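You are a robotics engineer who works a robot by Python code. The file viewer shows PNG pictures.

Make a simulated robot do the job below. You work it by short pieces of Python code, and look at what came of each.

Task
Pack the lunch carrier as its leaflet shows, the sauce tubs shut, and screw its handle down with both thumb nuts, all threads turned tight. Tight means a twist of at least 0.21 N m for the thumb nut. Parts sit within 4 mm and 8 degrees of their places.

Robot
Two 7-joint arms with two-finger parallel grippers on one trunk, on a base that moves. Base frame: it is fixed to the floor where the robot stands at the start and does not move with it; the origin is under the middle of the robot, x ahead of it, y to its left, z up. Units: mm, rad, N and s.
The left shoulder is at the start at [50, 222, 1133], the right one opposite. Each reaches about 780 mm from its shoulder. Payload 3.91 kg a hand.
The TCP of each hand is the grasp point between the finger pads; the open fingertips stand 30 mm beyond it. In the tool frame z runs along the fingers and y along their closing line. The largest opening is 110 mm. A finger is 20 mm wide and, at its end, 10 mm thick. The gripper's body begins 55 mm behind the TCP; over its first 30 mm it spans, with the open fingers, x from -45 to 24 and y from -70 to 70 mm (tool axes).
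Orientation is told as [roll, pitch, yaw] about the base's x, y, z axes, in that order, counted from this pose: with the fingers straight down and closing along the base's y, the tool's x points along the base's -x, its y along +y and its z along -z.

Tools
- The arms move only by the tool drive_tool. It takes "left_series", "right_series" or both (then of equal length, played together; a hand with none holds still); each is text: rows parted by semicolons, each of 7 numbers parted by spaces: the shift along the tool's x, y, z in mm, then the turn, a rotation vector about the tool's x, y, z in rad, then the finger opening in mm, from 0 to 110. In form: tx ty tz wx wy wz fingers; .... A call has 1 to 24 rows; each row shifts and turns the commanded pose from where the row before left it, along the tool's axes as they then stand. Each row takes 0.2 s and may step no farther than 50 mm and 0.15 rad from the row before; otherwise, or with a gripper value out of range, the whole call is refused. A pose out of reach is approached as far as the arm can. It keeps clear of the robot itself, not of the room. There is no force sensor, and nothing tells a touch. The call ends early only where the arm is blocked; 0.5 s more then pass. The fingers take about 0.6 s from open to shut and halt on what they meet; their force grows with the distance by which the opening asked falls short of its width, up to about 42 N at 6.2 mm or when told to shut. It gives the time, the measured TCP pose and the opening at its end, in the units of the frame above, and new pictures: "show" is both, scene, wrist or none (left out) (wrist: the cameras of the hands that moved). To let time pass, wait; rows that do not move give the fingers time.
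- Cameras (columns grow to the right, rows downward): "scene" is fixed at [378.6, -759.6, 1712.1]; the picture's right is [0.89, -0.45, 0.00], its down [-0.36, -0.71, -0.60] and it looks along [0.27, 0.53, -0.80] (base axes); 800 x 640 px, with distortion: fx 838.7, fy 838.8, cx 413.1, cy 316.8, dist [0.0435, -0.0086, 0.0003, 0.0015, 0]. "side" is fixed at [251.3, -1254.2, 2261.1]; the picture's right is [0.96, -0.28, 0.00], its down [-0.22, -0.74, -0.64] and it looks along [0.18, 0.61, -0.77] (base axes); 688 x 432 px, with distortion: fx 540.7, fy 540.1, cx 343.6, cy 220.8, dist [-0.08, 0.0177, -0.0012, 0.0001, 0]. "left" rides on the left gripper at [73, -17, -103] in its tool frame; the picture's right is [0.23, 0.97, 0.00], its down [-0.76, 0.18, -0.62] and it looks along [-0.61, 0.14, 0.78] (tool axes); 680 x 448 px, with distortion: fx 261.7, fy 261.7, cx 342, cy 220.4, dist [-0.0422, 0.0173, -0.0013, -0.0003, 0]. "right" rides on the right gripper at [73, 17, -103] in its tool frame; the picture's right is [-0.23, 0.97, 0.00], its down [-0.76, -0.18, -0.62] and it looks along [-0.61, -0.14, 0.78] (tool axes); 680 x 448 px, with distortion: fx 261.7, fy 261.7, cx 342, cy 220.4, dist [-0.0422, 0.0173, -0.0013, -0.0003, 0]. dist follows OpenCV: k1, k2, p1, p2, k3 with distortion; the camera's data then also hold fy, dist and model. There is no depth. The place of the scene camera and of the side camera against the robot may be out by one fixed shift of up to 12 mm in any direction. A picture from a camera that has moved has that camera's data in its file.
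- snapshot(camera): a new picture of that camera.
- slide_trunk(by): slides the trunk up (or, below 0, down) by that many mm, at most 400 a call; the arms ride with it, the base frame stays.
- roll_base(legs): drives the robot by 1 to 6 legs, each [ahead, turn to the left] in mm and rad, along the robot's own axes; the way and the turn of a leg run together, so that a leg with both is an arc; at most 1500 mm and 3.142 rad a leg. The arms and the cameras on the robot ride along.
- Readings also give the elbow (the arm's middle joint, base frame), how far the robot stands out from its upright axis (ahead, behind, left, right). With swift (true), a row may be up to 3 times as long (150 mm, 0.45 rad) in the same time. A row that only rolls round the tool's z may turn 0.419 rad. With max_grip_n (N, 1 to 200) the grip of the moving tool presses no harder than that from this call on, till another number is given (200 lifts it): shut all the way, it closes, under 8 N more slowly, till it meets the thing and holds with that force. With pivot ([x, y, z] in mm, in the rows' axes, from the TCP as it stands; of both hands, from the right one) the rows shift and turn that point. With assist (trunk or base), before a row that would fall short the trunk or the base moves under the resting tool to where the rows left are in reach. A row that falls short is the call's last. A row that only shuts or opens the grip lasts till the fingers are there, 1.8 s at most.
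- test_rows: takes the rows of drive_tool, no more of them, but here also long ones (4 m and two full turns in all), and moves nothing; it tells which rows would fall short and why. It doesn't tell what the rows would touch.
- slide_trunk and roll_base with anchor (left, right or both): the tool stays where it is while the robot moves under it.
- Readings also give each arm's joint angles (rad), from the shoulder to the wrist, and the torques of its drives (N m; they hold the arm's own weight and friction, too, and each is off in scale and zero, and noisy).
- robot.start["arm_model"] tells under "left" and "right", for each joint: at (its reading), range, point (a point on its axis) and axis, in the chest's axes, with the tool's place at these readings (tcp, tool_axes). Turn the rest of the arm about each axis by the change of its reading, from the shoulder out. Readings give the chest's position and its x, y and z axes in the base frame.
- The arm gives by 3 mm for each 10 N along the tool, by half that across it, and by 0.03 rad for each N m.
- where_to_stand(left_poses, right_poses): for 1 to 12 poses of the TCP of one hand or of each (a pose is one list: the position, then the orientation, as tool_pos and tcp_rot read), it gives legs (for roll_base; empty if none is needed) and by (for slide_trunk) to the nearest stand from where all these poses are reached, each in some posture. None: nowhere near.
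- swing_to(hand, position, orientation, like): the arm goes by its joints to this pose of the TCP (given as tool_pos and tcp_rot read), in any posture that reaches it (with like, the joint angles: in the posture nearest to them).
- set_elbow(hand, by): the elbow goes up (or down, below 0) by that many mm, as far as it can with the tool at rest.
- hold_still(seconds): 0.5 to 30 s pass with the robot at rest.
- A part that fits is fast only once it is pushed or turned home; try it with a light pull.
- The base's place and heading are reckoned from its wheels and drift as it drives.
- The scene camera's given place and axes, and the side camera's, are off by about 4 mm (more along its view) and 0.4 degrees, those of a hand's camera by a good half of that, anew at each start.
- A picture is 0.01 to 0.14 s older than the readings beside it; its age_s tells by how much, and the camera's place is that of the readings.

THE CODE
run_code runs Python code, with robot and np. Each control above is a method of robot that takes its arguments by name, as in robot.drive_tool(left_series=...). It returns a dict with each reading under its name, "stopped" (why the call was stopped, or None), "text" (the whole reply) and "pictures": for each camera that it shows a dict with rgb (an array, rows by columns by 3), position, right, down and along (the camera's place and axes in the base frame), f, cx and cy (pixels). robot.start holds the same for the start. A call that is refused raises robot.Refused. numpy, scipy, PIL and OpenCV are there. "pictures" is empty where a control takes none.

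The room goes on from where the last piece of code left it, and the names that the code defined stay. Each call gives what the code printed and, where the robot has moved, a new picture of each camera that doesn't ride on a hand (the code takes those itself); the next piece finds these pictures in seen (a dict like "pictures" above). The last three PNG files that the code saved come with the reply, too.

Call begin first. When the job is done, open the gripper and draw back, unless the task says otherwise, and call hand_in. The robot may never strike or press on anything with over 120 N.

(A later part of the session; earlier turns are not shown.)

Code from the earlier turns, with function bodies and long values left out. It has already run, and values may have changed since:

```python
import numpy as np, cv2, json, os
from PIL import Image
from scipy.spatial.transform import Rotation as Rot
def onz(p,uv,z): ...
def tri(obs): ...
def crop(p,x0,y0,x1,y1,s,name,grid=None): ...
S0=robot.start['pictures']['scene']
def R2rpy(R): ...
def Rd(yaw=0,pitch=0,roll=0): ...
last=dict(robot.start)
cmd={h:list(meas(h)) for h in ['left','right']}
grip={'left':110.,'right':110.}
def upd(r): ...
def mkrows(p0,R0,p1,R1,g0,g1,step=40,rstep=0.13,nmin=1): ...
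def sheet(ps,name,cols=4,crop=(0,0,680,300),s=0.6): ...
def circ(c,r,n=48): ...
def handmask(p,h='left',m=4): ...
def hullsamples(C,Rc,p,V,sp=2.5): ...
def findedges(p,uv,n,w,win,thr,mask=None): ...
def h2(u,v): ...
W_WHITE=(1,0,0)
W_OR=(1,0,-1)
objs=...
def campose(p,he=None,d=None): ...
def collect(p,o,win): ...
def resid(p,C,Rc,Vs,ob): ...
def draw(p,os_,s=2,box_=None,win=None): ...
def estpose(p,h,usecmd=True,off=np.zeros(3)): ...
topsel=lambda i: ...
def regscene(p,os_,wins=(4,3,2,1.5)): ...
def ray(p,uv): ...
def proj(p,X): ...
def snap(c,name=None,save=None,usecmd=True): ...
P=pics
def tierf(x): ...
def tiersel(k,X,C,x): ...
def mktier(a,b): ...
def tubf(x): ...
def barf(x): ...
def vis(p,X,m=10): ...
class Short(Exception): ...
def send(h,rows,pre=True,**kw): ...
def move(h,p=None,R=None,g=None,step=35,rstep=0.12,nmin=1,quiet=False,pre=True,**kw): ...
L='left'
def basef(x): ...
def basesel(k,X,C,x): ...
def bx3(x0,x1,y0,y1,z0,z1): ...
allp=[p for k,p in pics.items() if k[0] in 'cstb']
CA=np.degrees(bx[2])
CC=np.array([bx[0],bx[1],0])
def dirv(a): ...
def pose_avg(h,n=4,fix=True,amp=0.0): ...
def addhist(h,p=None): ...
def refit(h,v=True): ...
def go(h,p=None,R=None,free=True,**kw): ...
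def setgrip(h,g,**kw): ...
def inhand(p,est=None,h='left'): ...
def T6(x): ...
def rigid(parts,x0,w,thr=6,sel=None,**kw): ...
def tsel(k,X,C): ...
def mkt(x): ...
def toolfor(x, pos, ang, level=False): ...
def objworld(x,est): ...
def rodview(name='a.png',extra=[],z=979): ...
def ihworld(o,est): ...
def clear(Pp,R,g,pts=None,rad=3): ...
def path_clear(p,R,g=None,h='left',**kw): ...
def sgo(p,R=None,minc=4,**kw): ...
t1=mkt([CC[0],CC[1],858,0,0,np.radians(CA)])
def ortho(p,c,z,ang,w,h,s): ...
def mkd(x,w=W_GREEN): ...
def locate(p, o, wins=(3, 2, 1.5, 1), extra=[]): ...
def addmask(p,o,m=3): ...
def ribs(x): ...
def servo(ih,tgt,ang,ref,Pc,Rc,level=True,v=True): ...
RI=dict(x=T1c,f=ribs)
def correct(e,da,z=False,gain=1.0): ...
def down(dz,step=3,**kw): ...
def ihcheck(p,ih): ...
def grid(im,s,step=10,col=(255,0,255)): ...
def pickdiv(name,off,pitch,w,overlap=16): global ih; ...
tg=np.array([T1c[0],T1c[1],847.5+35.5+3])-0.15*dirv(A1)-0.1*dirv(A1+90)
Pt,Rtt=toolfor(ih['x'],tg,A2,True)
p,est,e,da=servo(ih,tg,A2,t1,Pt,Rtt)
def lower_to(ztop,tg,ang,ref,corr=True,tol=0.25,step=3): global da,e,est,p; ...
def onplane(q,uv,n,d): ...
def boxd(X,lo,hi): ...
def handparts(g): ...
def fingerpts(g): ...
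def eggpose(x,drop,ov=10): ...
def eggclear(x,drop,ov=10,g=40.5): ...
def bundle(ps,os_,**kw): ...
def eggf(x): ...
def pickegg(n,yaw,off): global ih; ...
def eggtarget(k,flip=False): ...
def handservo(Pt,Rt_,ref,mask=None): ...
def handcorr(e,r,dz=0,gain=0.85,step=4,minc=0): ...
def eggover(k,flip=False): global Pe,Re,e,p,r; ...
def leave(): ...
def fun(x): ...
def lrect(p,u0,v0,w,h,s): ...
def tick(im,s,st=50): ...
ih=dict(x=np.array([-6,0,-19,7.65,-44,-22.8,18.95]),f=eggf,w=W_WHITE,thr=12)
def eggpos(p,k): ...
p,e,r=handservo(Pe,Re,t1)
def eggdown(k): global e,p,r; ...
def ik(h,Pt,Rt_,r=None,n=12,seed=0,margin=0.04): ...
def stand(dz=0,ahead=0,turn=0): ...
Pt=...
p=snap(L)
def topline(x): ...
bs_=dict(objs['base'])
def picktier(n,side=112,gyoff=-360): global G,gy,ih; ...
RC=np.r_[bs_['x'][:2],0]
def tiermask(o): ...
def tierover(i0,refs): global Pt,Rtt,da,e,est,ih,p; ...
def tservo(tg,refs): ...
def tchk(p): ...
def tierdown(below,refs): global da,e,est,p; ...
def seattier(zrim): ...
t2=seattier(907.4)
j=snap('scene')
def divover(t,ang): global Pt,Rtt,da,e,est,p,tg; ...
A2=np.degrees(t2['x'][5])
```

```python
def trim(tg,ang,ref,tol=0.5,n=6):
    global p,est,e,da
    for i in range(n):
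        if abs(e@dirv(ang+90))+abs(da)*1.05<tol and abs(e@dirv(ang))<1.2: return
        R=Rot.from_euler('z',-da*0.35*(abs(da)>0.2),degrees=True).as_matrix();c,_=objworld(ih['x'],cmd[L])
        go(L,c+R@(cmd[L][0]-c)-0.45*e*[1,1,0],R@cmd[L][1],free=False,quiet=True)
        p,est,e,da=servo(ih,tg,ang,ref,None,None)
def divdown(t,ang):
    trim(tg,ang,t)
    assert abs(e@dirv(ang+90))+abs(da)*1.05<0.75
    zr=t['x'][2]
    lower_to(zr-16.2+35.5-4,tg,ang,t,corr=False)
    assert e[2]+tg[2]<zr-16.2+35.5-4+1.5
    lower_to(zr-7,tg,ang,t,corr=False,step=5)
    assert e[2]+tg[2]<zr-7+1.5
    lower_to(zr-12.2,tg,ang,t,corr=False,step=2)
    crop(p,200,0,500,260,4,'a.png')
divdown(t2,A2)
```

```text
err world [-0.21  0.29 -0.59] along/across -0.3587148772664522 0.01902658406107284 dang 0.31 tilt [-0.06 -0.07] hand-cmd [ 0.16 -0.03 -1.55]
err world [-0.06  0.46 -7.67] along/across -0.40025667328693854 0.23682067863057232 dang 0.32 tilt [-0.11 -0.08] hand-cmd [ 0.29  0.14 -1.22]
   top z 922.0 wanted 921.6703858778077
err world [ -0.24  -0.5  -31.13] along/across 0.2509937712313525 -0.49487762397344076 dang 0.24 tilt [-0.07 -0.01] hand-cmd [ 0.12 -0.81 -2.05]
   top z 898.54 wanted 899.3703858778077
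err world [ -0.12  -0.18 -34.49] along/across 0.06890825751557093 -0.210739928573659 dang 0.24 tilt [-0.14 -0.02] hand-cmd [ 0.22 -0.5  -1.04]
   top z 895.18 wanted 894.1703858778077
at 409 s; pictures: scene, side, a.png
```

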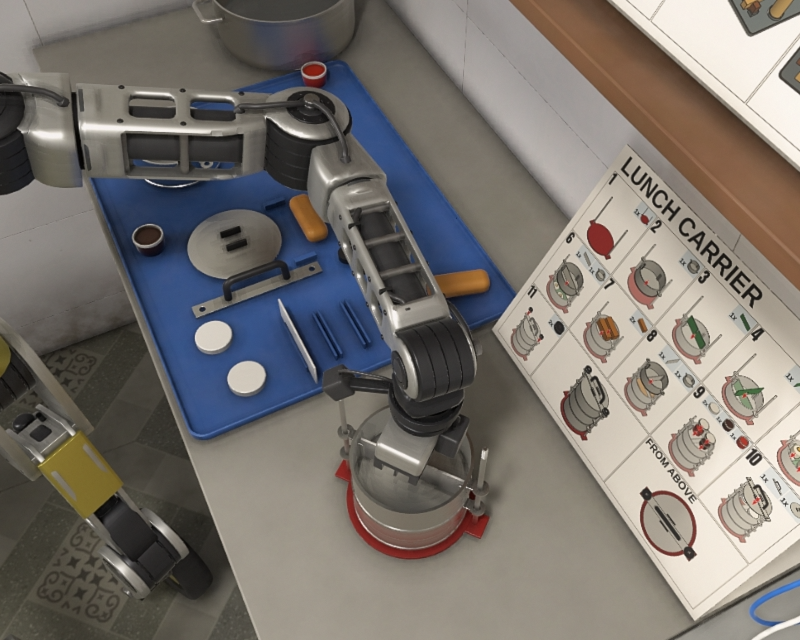

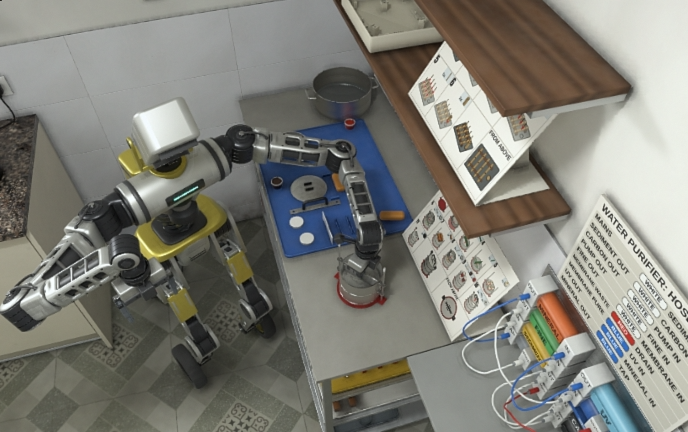

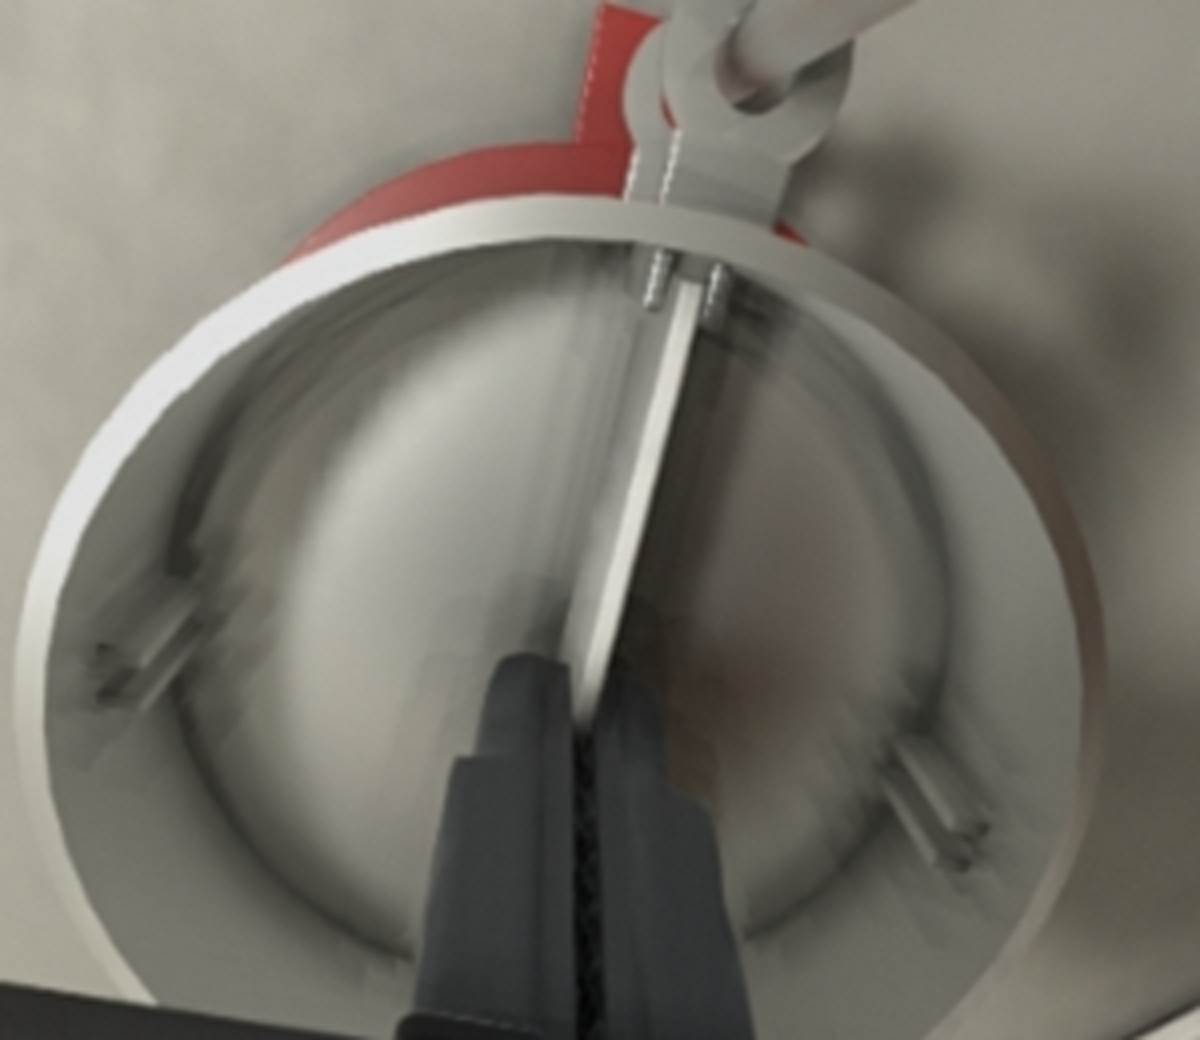

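```python
def divcheck(t,ang):
    down(-0.8);setgrip(L,13)
    sgo(cmd[L][0]+[0,0,45],step=15,quiet=True)
    vs=[]
    for yaw in [CA-45,CA-135]:
        sgo(CC+[0,0,t['x'][2]+48],Rd(yaw),g=70,quiet=True);vs.append(snap(L))
    d_=dict(x=np.r_[t['x'][:2],t['x'][2]-10.6,0,0,np.radians(ang)],f=topline,w=None,thr=6,fix=[3])
    t['fix']=[3,4]
    bundle(vs,[t,d_],wins=(2,1.5,1));d=d_['x'][:3]-t['x'][:3];print('tier',t['x'][:3]-RC,'div',d@dirv(ang),d@dirv(ang+90),d[2],np.degrees(d_['x'][4:])-[0,ang])
    sheet([draw(p,[t,d_],s=3,box_=(200,0,500,280)) for p in vs],'a.png',cols=2,s=1)
divcheck(t2,A2)
sph=np.array([[np.cos(a)*np.cos(b),np.sin(a)*np.cos(b),np.sin(b)] for b in np.radians([15,45,75]) for a in np.radians([0,22.5,45,67.5,90])]+[[0,0,1]]+[[np.cos(a),np.sin(a),0] for a in np.radians([0,22.5,45,67.5,90])])
def rollv(l,w,h,r): return np.vstack([(np.array([l/2-r,w/2-r,h/2-r])+r*sph)*[i,j,k] for i in(1,-1) for j in(1,-1) for k in(1,-1)])
def rollf(x):
    cx,cy,a,z0,l,w,h,r=x;return [rollv(l,w,h,r)@Rot.from_euler('z',a).as_matrix().T+[cx,cy,z0+h/2]]
for n,a,b in [('r1',(299,196),(318,238)),('r2',(428,287),(488,277))]:
    A_=onz(S0,a,817);B_=onz(S0,b,817);c=(A_+B_)/2
    objs[n]=dict(x=np.array([c[0],c[1],np.arctan2(*(B_-A_)[1::-1]),805,86,30,24,8.]),f=rollf,w=W_OR,thr=12)
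    ps=[p for p in allp if vis(p,[c[0],c[1],820],25) and np.linalg.norm(campose(p)[0][:2]-c[:2])<200]+[S0]
    bundle(ps,[objs[n]],wins=(5,3,1.5),poses=False);print(n,len(ps),objs[n]['x'],np.degrees(objs[n]['x'][2]))
sheet([draw(P[k],[objs['r1'],objs['r2']],s=2) for k in('s1','s2')],'b.png',cols=1,s=1)
```

```text
gap 13.4 
n 885 median |r| 0.212 inl 0.82
tier [ -0.    -0.77 906.58] div 0.17638911496050316 -0.7445621296202077 -11.504716460601458 [-5.12  1.4 ]
n 776 median |r| 0.11 inl 0.99
r1 9 [627.94  55.75  -1.59 805.29  85.13  31.43  25.83  10.39] -91.09989369222076
n 639 median |r| 0.219 inl 0.87
r2 8 [ 760.71 -150.98   -0.29  804.21   85.17   31.22   25.89   10.15] -16.759971835659062
at 417 s; pictures: scene, side, a.png, b.png
```

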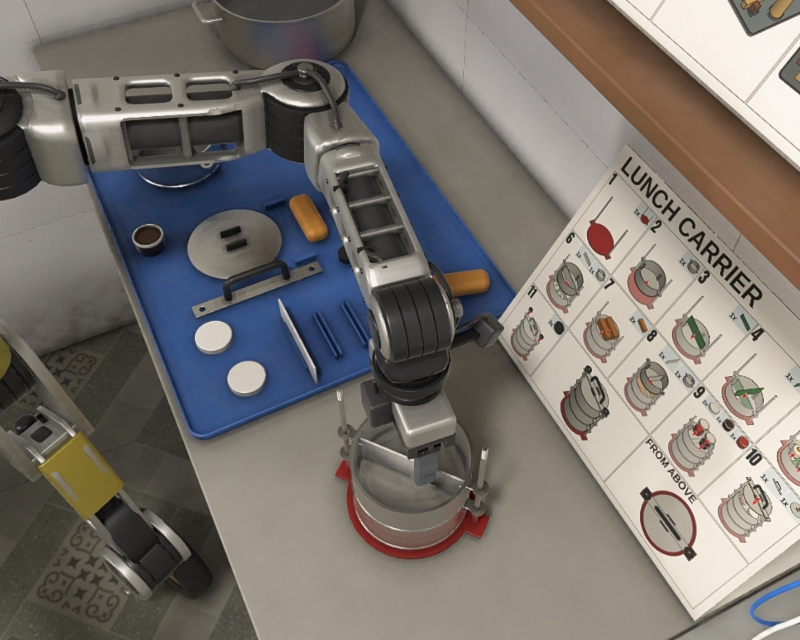

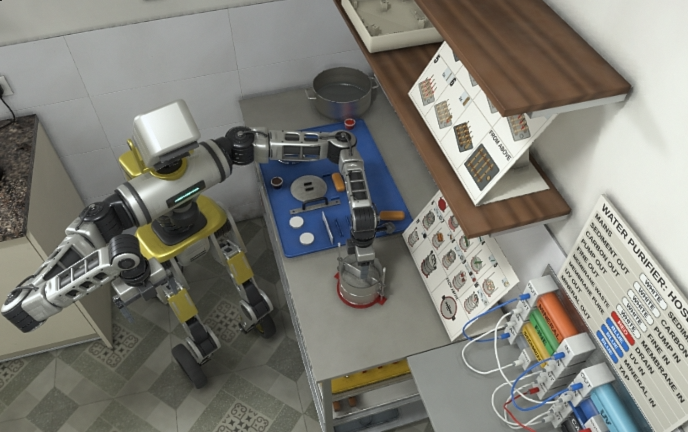

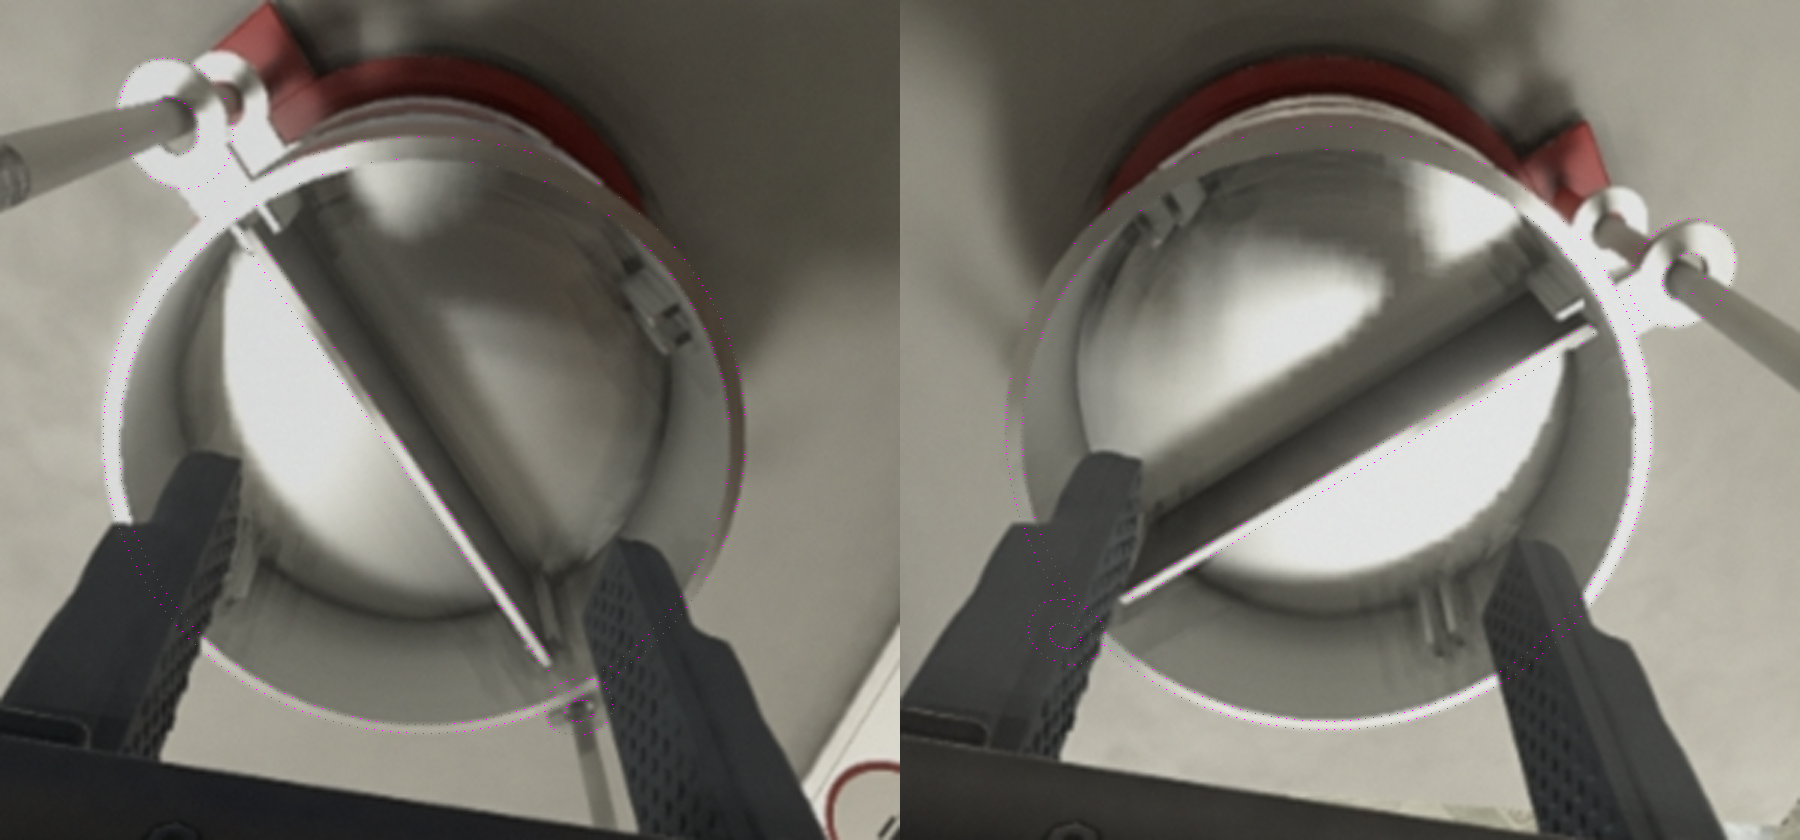

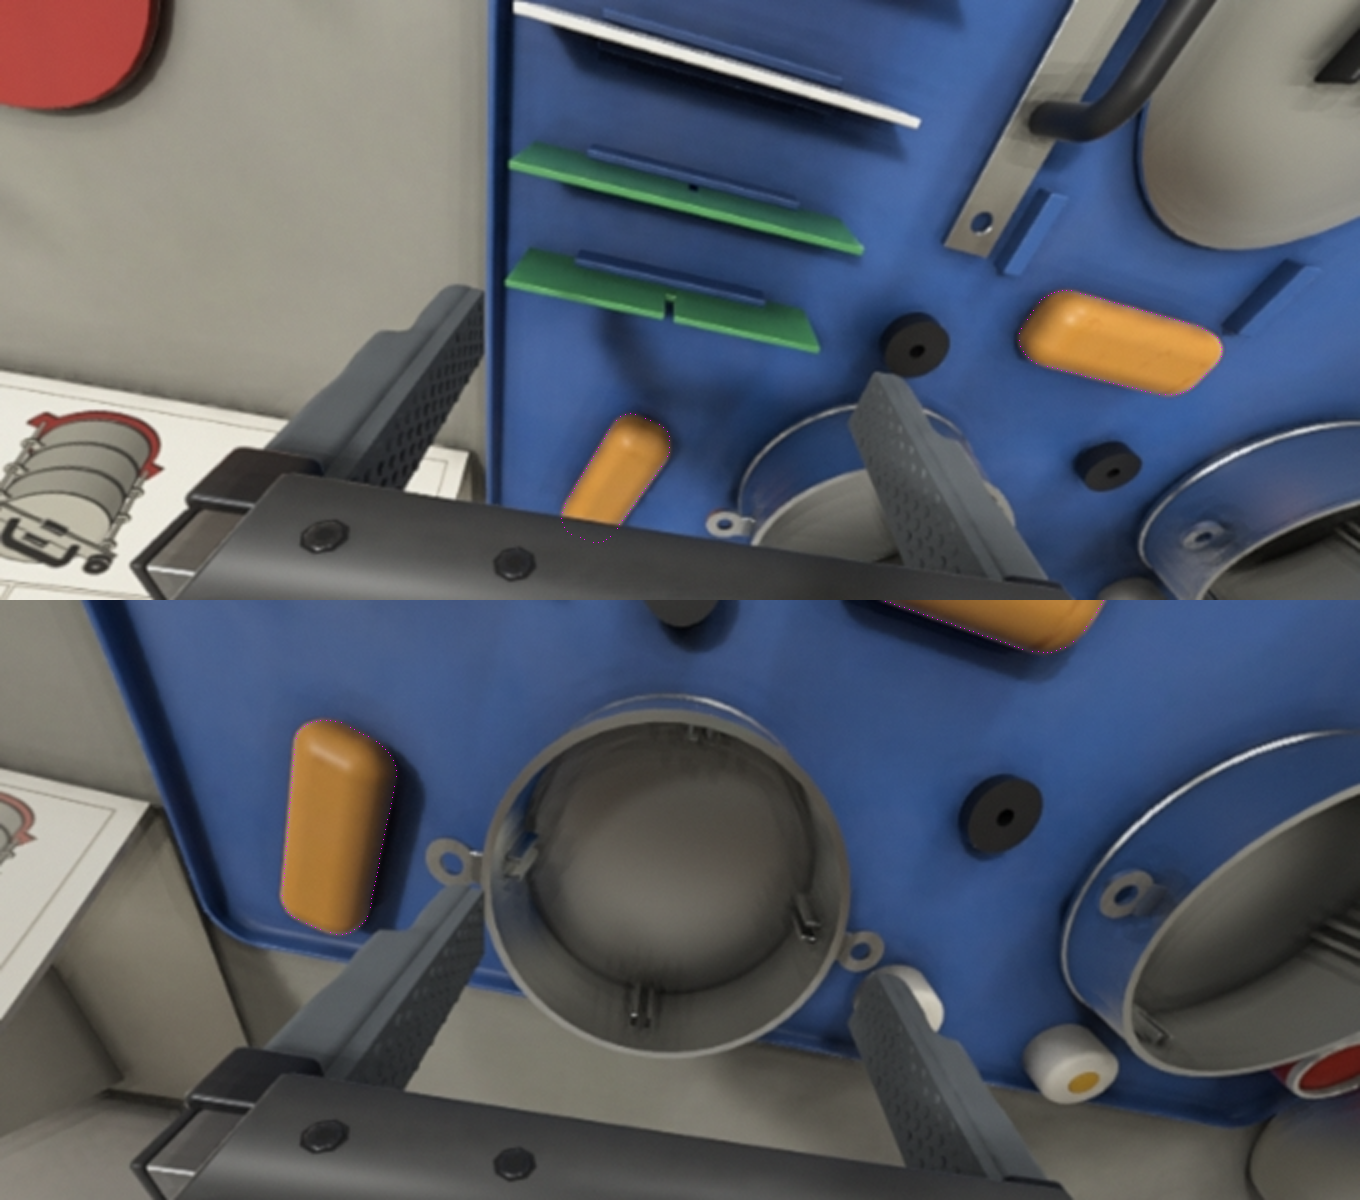

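```python
a=np.arange(-60,60.1,.7)
DP2=np.vstack([np.c_[a,a*0+s,a*0+z] for s in(-1.5,1.5) for z in(895.7,890,884,878,872)]+[np.c_[a*0+sx*56.7,a*0+4.35,870+(a+60)/6] for sx in(1,-1)])
def rollpose(off,pitch,depth=4.5,v=23.0):
    R=Rd(-90,pitch)   # camera toward +v
    c=np.array([0,v,873.]);return c-R@np.array([off,0,30-depth]),R
def rollclear(off,pitch,g=86.8,depth=4.5):
    Pp,R=rollpose(off,pitch,depth);X=fingerpts(g)@R.T+Pp
    Y=(DP2-Pp)@R;Y[:,1]=np.abs(Y[:,1])
    d1=min(boxd(Y,[-10,g/2,-30],[10,g/2+10,30]).min(),boxd(Y,[-10,g/2,-30],[10,g/2+14.5,0]).min())
    r=np.linalg.norm(X[:,:2],axis=1);dz=X[:,2]-906.5
    d2=np.where(dz>0,np.hypot(np.maximum(63-r,0),dz),63-r).min()
    return round(d1,1),round(d2,1),round(X[:,2].min()-860,1)
for pitch in (8,12,16,20):
    print(pitch,[(off,rollclear(off,pitch)) for off in (2,3,4,5,6)])
p=P['s2']
for uv in [(215,320),(260,345),(350,362),(480,388)]: print(onz(p,h2(*uv),815))
for uv in [(240,325),(350,345)]: print(onz(p,h2(*uv),805))
print(tri([(P['s2'],h2(212,318)),(S0,(514,296))]))
```

```text
8 [(2, (np.float64(5.3), np.float64(-1.0), np.float64(6.9))), (3, (np.float64(4.5), np.float64(-0.6), np.float64(6.7))), (4, (np.float64(3.9), np.float64(-0.2), np.float64(6.6))), (5, (np.float64(3.1), np.float64(0.2), np.float64(6.5))), (6, (np.float64(2.1), np.float64(0.5), np.float64(6.3)))]
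12 [(2, (np.float64(4.3), np.float64(-0.3), np.float64(6.1))), (3, (np.float64(3.3), np.float64(0.1), np.float64(5.9))), (4, (np.float64(2.3), np.float64(0.5), np.float64(5.7))), (5, (np.float64(1.3), np.float64(0.8), np.float64(5.5))), (6, (np.float64(0.3), np.float64(1.2), np.float64(5.3)))]
16 [(2, (np.float64(2.4), np.float64(0.5), np.float64(5.4))), (3, (np.float64(1.4), np.float64(0.8), np.float64(5.1))), (4, (np.float64(0.4), np.float64(1.2), np.float64(4.8))), (5, (np.float64(-0.6), np.float64(1.5), np.float64(4.5))), (6, (np.float64(-1.6), np.float64(1.8), np.float64(4.3)))]
20 [(2, (np.float64(0.4), np.float64(0.7), np.float64(4.7))), (3, (np.float64(-0.6), np.float64(1.2), np.float64(4.3))), (4, (np.float64(-1.6), np.float64(1.7), np.float64(4.0))), (5, (np.float64(-2.6), np.float64(2.1), np.float64(3.6))), (6, (np.float64(-3.6), np.float64(2.4), np.float64(3.3)))]
[ 813.35 -214.57  815.  ]
[ 822.68 -197.58  815.  ]
[ 822.97 -156.63  815.  ]
[824.33 -94.89 815.  ]
[ 820.35 -212.05  805.  ]
[ 820.05 -160.96  805.  ]
(array([ 810.73, -209.13,  823.73]), [3.4, 3.4])
at 417 s; pictures: none, as the robot has not moved
```

```python
ROFF,RP=4.3,12
def pickroll(n,yaw,g=95,bias=np.zeros(3)):
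    global ih
    o=objs[n];o['x'][3:]=[805,85.15,31.3,25.9,10.3];o['fix']=[3,4,5,6,7]
    R=Rd(yaw,RP);PG=np.r_[o['x'][:2],818]-R@np.array([ROFF,0,25.5])
    go(L,PG+[0,0,70],R,g=g,quiet=True)
    go(L,PG+[0,0,25],R,quiet=True)
    p=snap(L);old=o['x'].copy();bundle([p],[o],wins=(4,2,1.5),poses=False);sh=(o['x']-old)[:3];print('shift',sh[:2],np.degrees(sh[2]))
    assert np.abs(sh[:2]).max()<3 and abs(sh[2])<0.04
    PG=PG+np.r_[sh[:2],0]+(cmd[L][0]-p['est'][0])+bias
    go(L,PG,step=8,quiet=True)
    p=snap(L);bundle([p],[o],wins=(3,1.5),poses=False)
    rel=R.T@(np.r_[o['x'][:2],818]-p['est'][0]);print('roll in tool',rel)
    assert abs(rel[0]-ROFF)<2 and abs(rel[1])<3.5
    setgrip(L,0,max_grip_n=10)
    go(L,PG+[0,0,35],free=False,step=10,quiet=True)
    p=snap(L);p['mask']=handmask(p,L,2)
    x0=np.r_[-ROFF,0,-25.5,0,np.radians(-RP),np.pi/2]
    ih=rigid([rollv(85.15,31.3,25.9,10.3)],x0,W_OR,12);ih['prior']=lambda v:np.r_[(v[:3]-x0[:3])/[2,.3,1],np.degrees(v[3:]-x0[3:])/[1,1,1]]
    bundle([inhand(p)],[ih],wins=(3,1.5),poses=False);print('in hand',ih['x'][:3],np.degrees(ih['x'][3:]),'gap',last['left_finger_gap'])
    Image.fromarray(draw(inhand(p),[ih],s=4,box_=(200,80,480,260))).save('c.png')
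sgo(CC+[0,0,1025],Rd(CA-90),g=95,quiet=True)
go(L,[630,-100,1000],Rd(-40),quiet=True)
pickroll('r1',np.degrees(objs['r1']['x'][2])+90)
```

```text
n 133 median |r| 0.181 inl 1.0
shift [-0.53 -0.11] 0.08536421356848005
n 133 median |r| 0.177 inl 0.98
roll in tool [ 4.09  0.42 26.57]
gap 72.7 
n 88 median |r| 0.052 inl 0.9
in hand [ -5.03  -0.   -26.3 ] [ -0.11 -12.06  90.05] gap 68.9
at 429 s; pictures: scene, side, c.png
```

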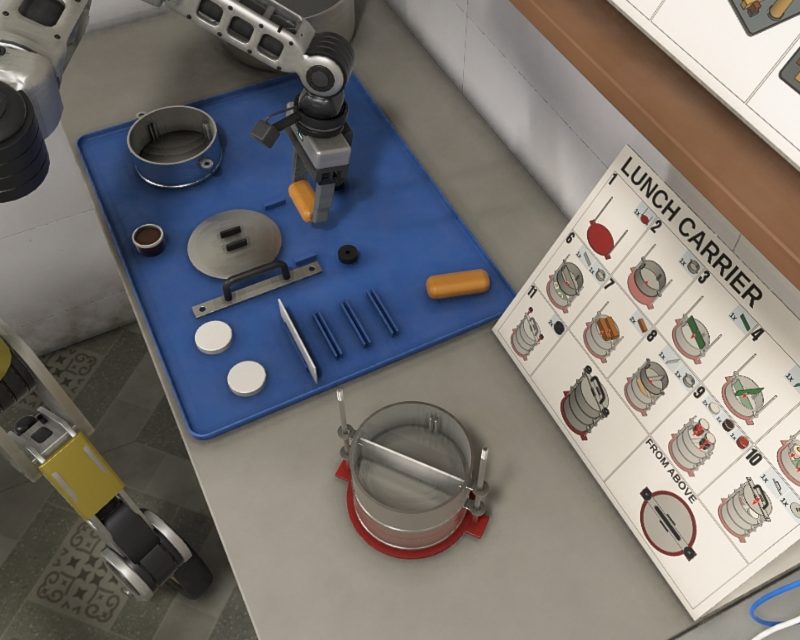

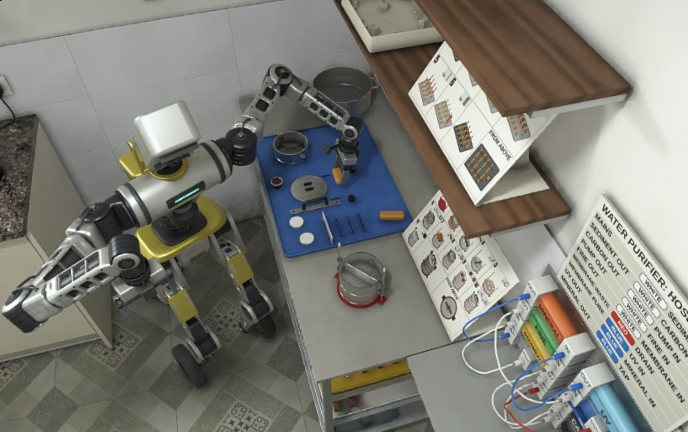

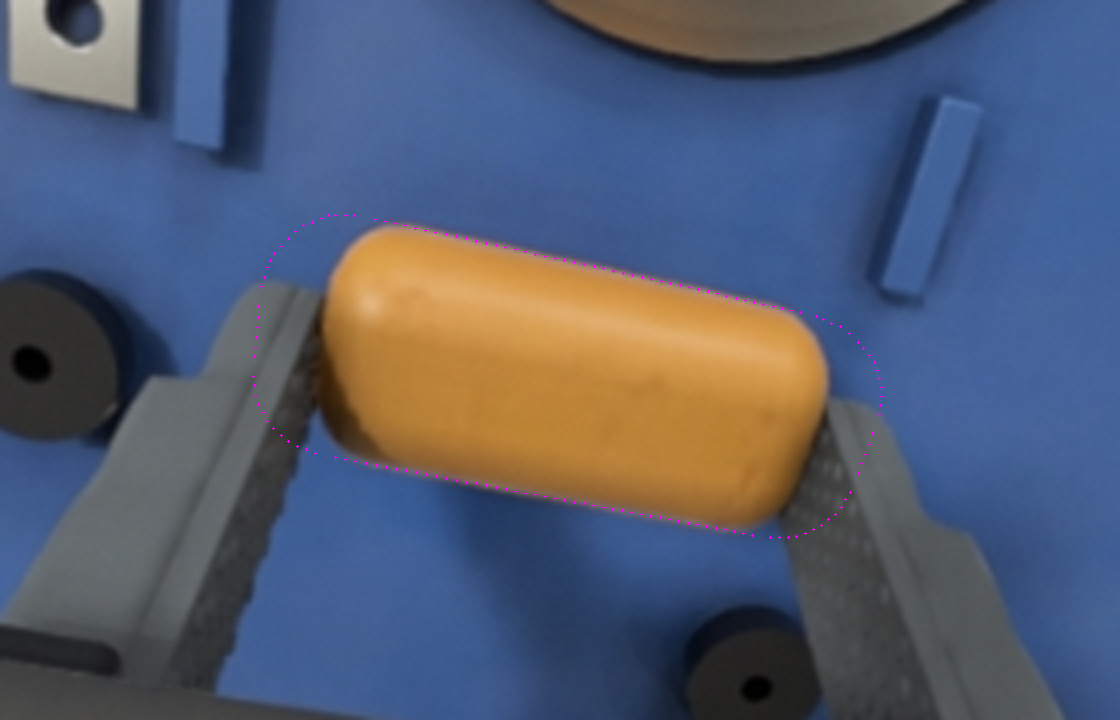

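```python
Pb=cmd[L][0]-[0,0,34.5]
rows=mkrows(cmd[L][0],cmd[L][1],Pb,cmd[L][1],0,0,step=18)+[[0,0,0,0,0,0,95]]*2
send(L,rows,pre=False);cmd[L][0]=Pb;grip[L]=95
ps=[]
for i in range(3):
    p=snap(L);o=dict(objs['r1']);o['x']=o['x'].copy();o['fix']=[3,7];o['x'][4]=80
    bundle([p],[o],wins=(8,5,3,1.5),poses=False);print(last['time_s'],last['left_finger_gap'],o['x']);ps.append(p)
    upd(robot.hold_still(seconds=2))
sheet(ps,'a.png',cols=3,crop=(220,100,470,240),s=2.6)
```

```text
n 141 median |r| 0.079 inl 1.0
430.4 95.0 [627.47  54.94  -1.59 805.    76.25  31.89  24.98  10.3 ]
n 141 median |r| 0.077 inl 1.0
432.4 95.0 [627.4   54.95  -1.59 805.    76.23  31.88  25.    10.3 ]
n 141 median |r| 0.073 inl 1.0
434.4 95.0 [627.4   54.96  -1.59 805.    76.24  31.88  24.99  10.3 ]
at 436 s; pictures: scene, side, a.png
```

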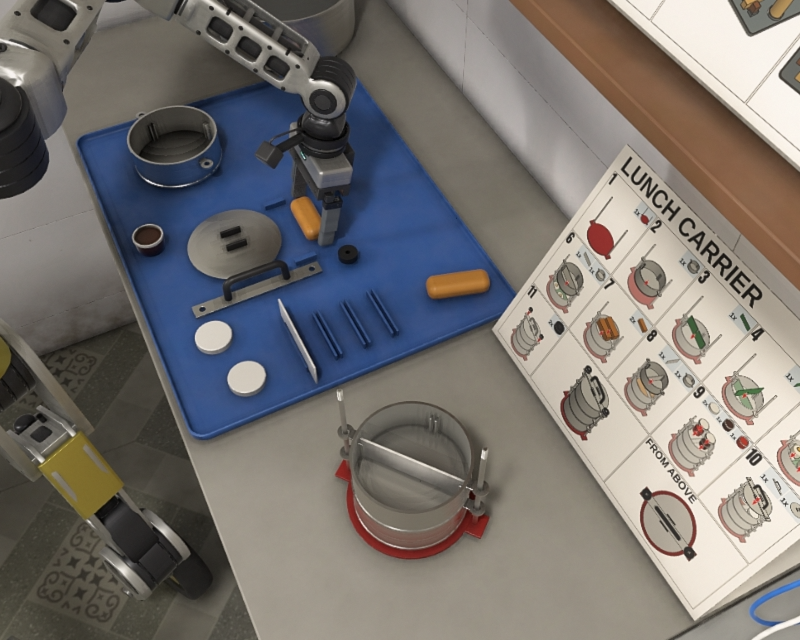

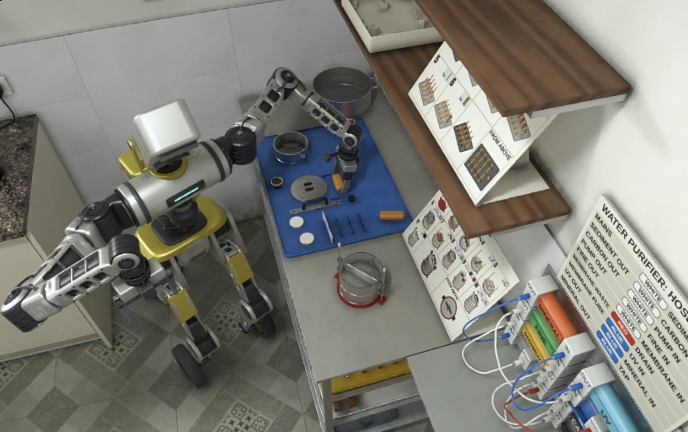

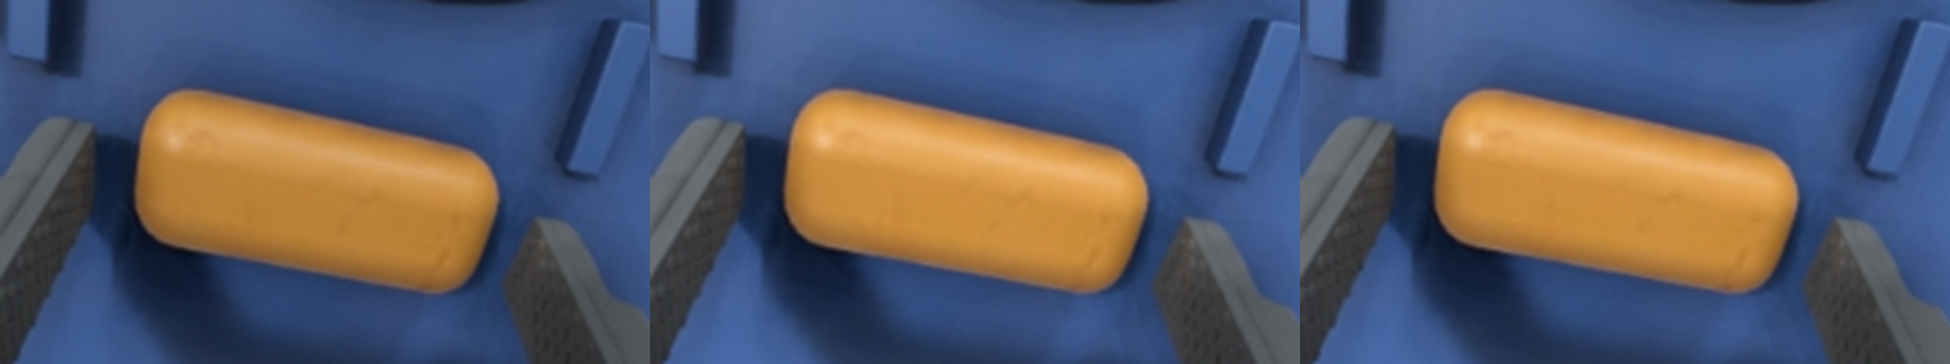

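```python
objs['r1']['x']=o['x'].copy();RL=76.2
def rolldim(p,n):
    o=dict(objs[n]);o['x']=o['x'].copy();o['fix']=[3,7];bundle([p],[o],wins=(3,1.5),poses=False,verbose=False);return o['x']
def griproll(RL):
    global ih
    setgrip(L,RL+3.5,max_grip_n=2.5)
    setgrip(L,RL-3.0,max_grip_n=2.5)
    upd(robot.hold_still(seconds=0.6));print('gap',last['left_finger_gap'])
    go(L,cmd[L][0]+[0,0,8],free=False,step=4,quiet=True)
    upd(robot.hold_still(seconds=1.0))
    p=snap(L);p['mask']=handmask(p,L,2)
    x0=np.r_[-ROFF,0,-25.8,0,np.radians(-RP),np.pi/2]
    ih=rigid([rollv(RL-1.8,31.5,25.7,10.3)],x0,W_OR,12);ih['prior']=lambda v:np.r_[(v[:3]-x0[:3])/[2,.3,1],np.degrees(v[3:]-x0[3:])/[1,1,1]]
    bundle([inhand(p)],[ih],wins=(3,1.5),poses=False);print('in hand',ih['x'][:3],np.degrees(ih['x'][3:]),'gap',last['left_finger_gap'])
    Image.fromarray(draw(inhand(p),[ih],s=4,box_=(200,80,480,260))).save('c.png')
rel=cmd[L][1].T@(np.r_[o['x'][:2],818]-ps[-1]['est'][0]);print(rel)
griproll(RL)
```

```text
[ 4.81 -0.2  27.18]
gap 78.5 
gap 76.1 
gap 76.1
n 105 median |r| 0.197 inl 0.89
in hand [ -5.49  -0.04 -26.28] [ -0.13 -12.3   90.15] gap 76.1
at 441 s; pictures: scene, side, c.png
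```

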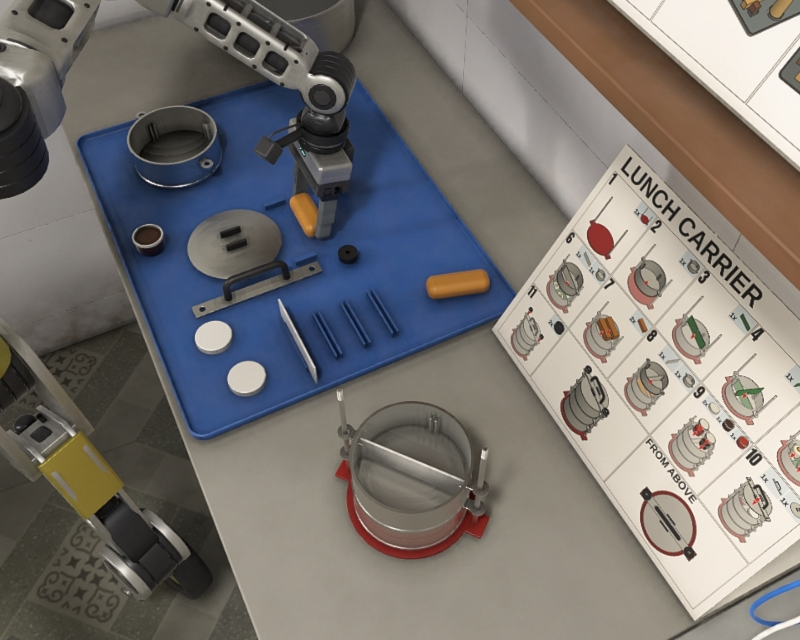

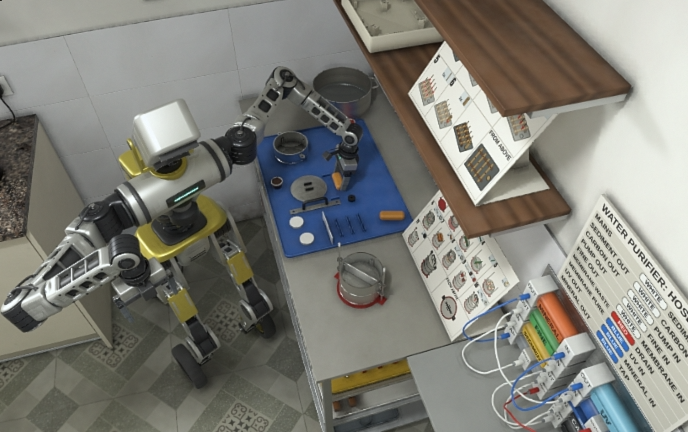

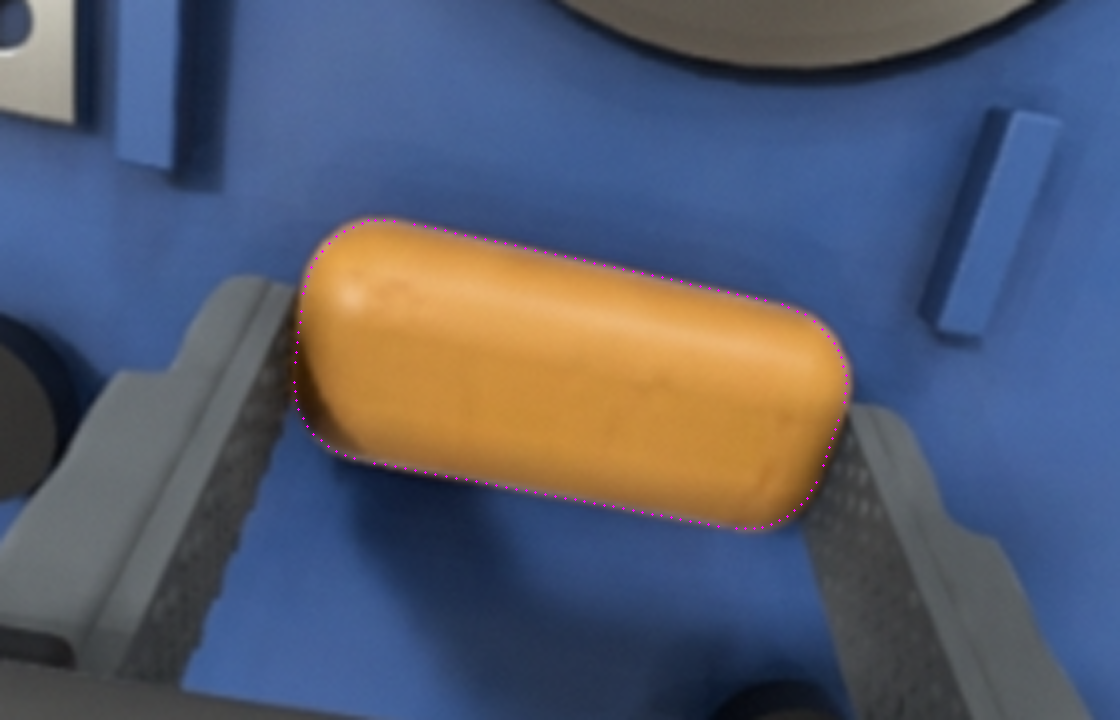

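```python
def rollover(side,v,yawoff):
    global tg,p,est,e,da,Pt,Rtt,AR
    a=np.degrees(t2['x'][5]);tg=np.r_[t2['x'][:2],t2['x'][2]-46.5+13]+side*v*dirv(a+90)
    AR=a+yawoff+90
    Pt,Rtt=toolfor(ih['x'],tg,AR,True);print(Pt,np.degrees(R2rpy(Rtt)),clear(Pt,Rtt,88))
    y=np.degrees(R2rpy(Rtt))[2]
    go(L,np.r_[cmd[L][0][:2],930],free=False,quiet=True,step=15)
    p=snap(L);ihcheck(p,ih)
    go(L,[640,-200,1045],Rtt,free=False,quiet=True,step=20,rstep=0.11)
    sgo([Pt[0],Pt[1],1045],Rtt,free=False,quiet=True,step=20)
    sgo(Pt+[0,0,60],free=False,quiet=True,step=15)
    p,est,e,da=servo(ih,tg,AR,t2,None,None);ihcheck(p,ih)
    lower_to(tg[2]+42,tg,AR,t2,step=6)
    Image.fromarray(draw(p,[t2,ihworld(ih,est)],s=4,box_=(180,40,500,280))).save('a.png')
rollover(+1,23.8,-90)
```

```text
[ 575.6  -384.98  897.59] [   0.13   12.3  -142.07] ('s1', np.float64(15.2))
  in-hand shift [ 0.02  0.01 -0.13] [ 0.08 -0.01 -0.02]
err world [-0.08  0.11 58.73] along/across -0.13273643809388286 0.008652872577434375 dang 0.11 tilt [-0.13 -0.08] hand-cmd [-0.12  0.06 -1.3 ]
  in-hand shift [ 0.18  0.07 -0.47] [ 0.28 -0.02  0.01]
err world [ 0.49  0.66 42.17] along/across -0.2242909034919251 0.7918109625279147 dang 0.08 tilt [-0.2  -0.01] hand-cmd [ 0.35  0.74 -1.14]
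   top z 915.25 wanted 915.0793206702741
at 452 s; pictures: scene, side, a.png
```

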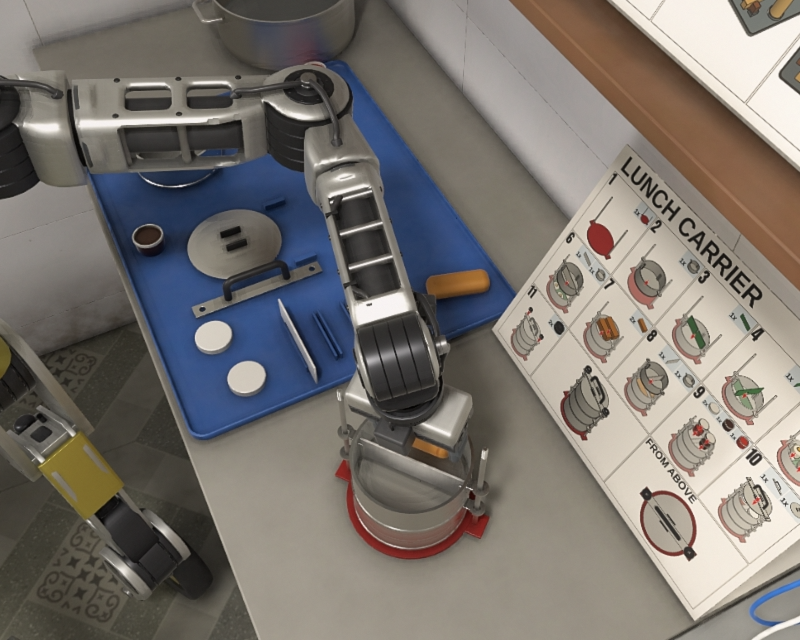

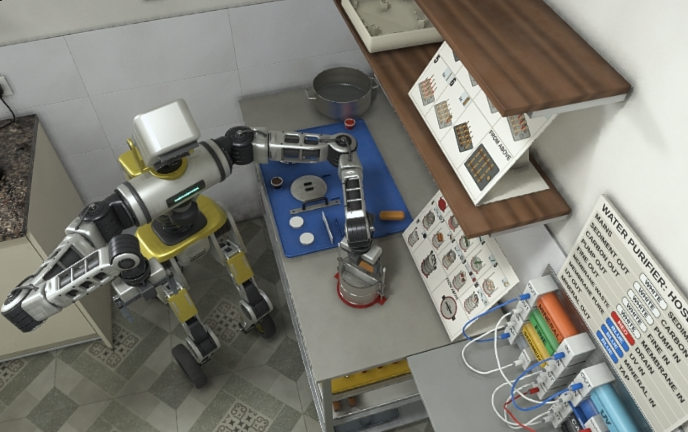

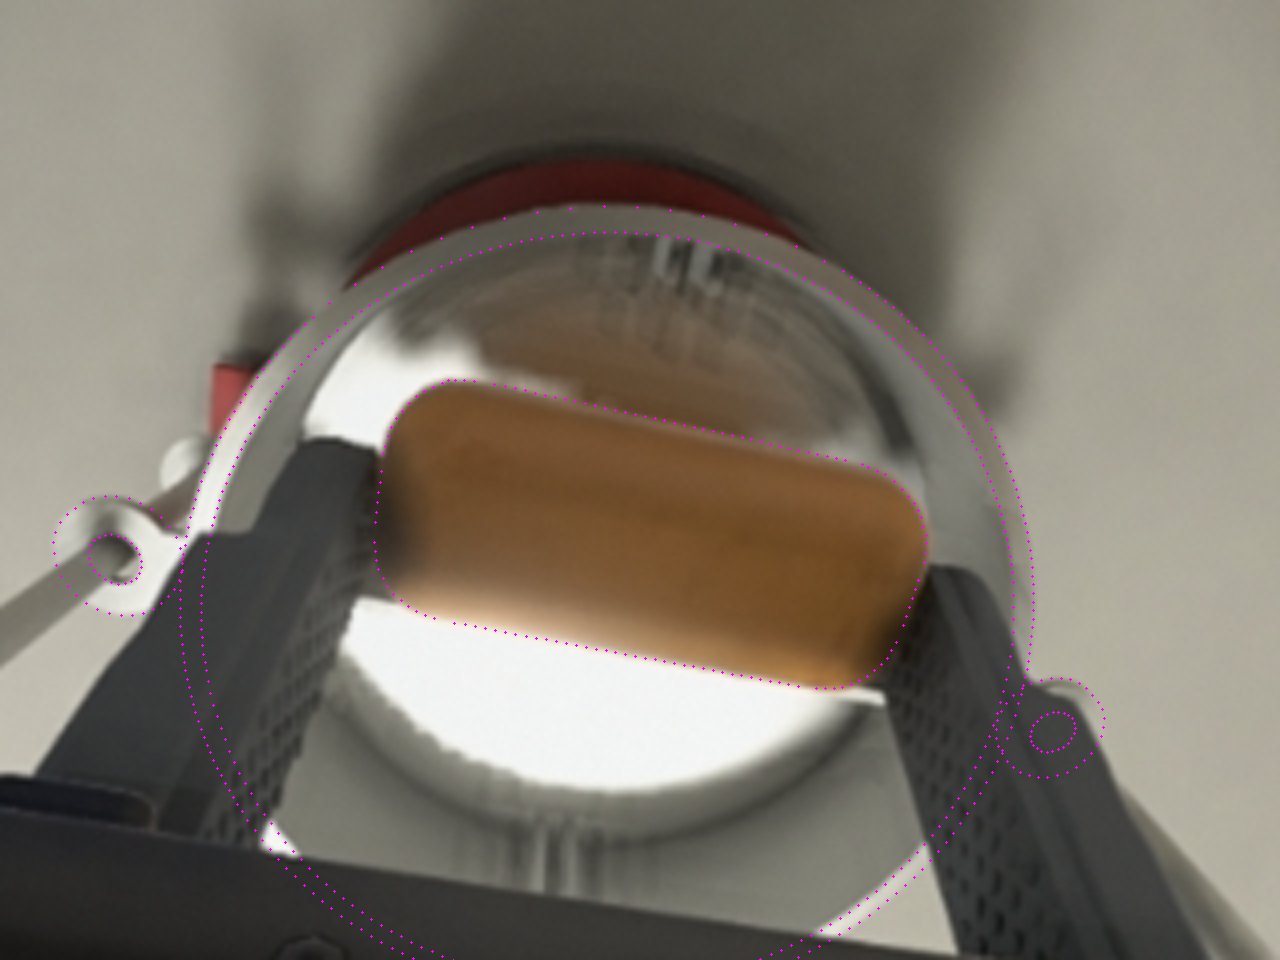

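```python
def rolldown(gopen):
    global p,est,e,da
    for z in (25,10,3,0.2):
        dz=e[2]-z
        sgo(cmd[L][0]-0.5*e*[1,1,0]-[0,0,dz],free=False,quiet=True,step=4)
        p,est,e,da=servo(ih,tg,AR,t2,None,None)
        assert z<1 or e[2]<z+1.8
    ihcheck(p,ih)
    setgrip(L,gopen);ps=[snap(L)]
    sgo(cmd[L][0]+[0,0,15],free=False,quiet=True,step=4)
    sgo(cmd[L][0]+[0,0,30],free=False,quiet=True,step=8)
    p=snap(L);locate(p,t2);ps.append(p)
    o=dict(x=np.r_[tg[:2],np.radians(AR),t2['x'][2]-46.5,RL,31.4,25.7,10.3],f=rollf,w=W_OR,thr=12,fix=[3,5,6,7])
    bundle([p],[o],wins=(4,2,1.5),poses=False);a=np.degrees(t2['x'][5]);d=np.r_[o['x'][:2]-t2['x'][:2],0]
    print('roll u,v',d@dirv(a),d@dirv(a+90),'ang',(np.degrees(o['x'][2])-a+90)%180-90,'len',o['x'][4])
    sheet(ps,'a.png',cols=2,crop=(180,20,500,280),s=2.8)
rolldown(81)
```

```text
err world [-0.13 -0.48 25.24] along/across 0.2975527543011106 -0.4018857811909864 dang 0.01 tilt [-0.13  0.01] hand-cmd [-0.   -0.06 -0.88]
err world [ 0.51 -0.48  9.92] along/across 0.6921750044213144 0.10865509346351578 dang 0.06 tilt [-0.16 -0.03] hand-cmd [ 0.56 -0.32 -0.97]
err world [-0.23  0.02  2.76] along/across -0.16030916565833978 -0.17278585026731133 dang 0.05 tilt [-0.2  -0.04] hand-cmd [ 0.06 -0.06 -1.21]
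err world [-0.49  0.06  1.97] along/across -0.34871251124519675 -0.34552774060719227 dang 0.06 tilt [-0.17 -0.04] hand-cmd [-0.3  -0.01  0.56]
Traceback (most recent call last):
  File "code40", line 16, in ihcheck
    bundle([q],[chk],wins=(3,1.5),poses=False,verbose=False);print('  in-hand shift',chk['x'][:3]-ih['x'][:3],np.degrees(chk['x'][3:]-ih['x'][3:]))
    ~~~~~~^^^^^^^^^^^^^^^^^^^^^^^^^^^^^^^^^^^^^^^^^^^^^^^^^^
  File "code49", line 9, in bundle
    try: return _bundle(ps,os_,**kw)
                ~~~~~~~^^^^^^^^^^^^^
  File "code25", line 45, in bundle
    s=least_squares(fun,x0,jac,x_scale='jac',max_nfev=nfev)
  File "code25", line 26, in fun
    r=np.concatenate(r)
ValueError: need at least one array to concatenate
at 456 s; pictures: scene, side
```

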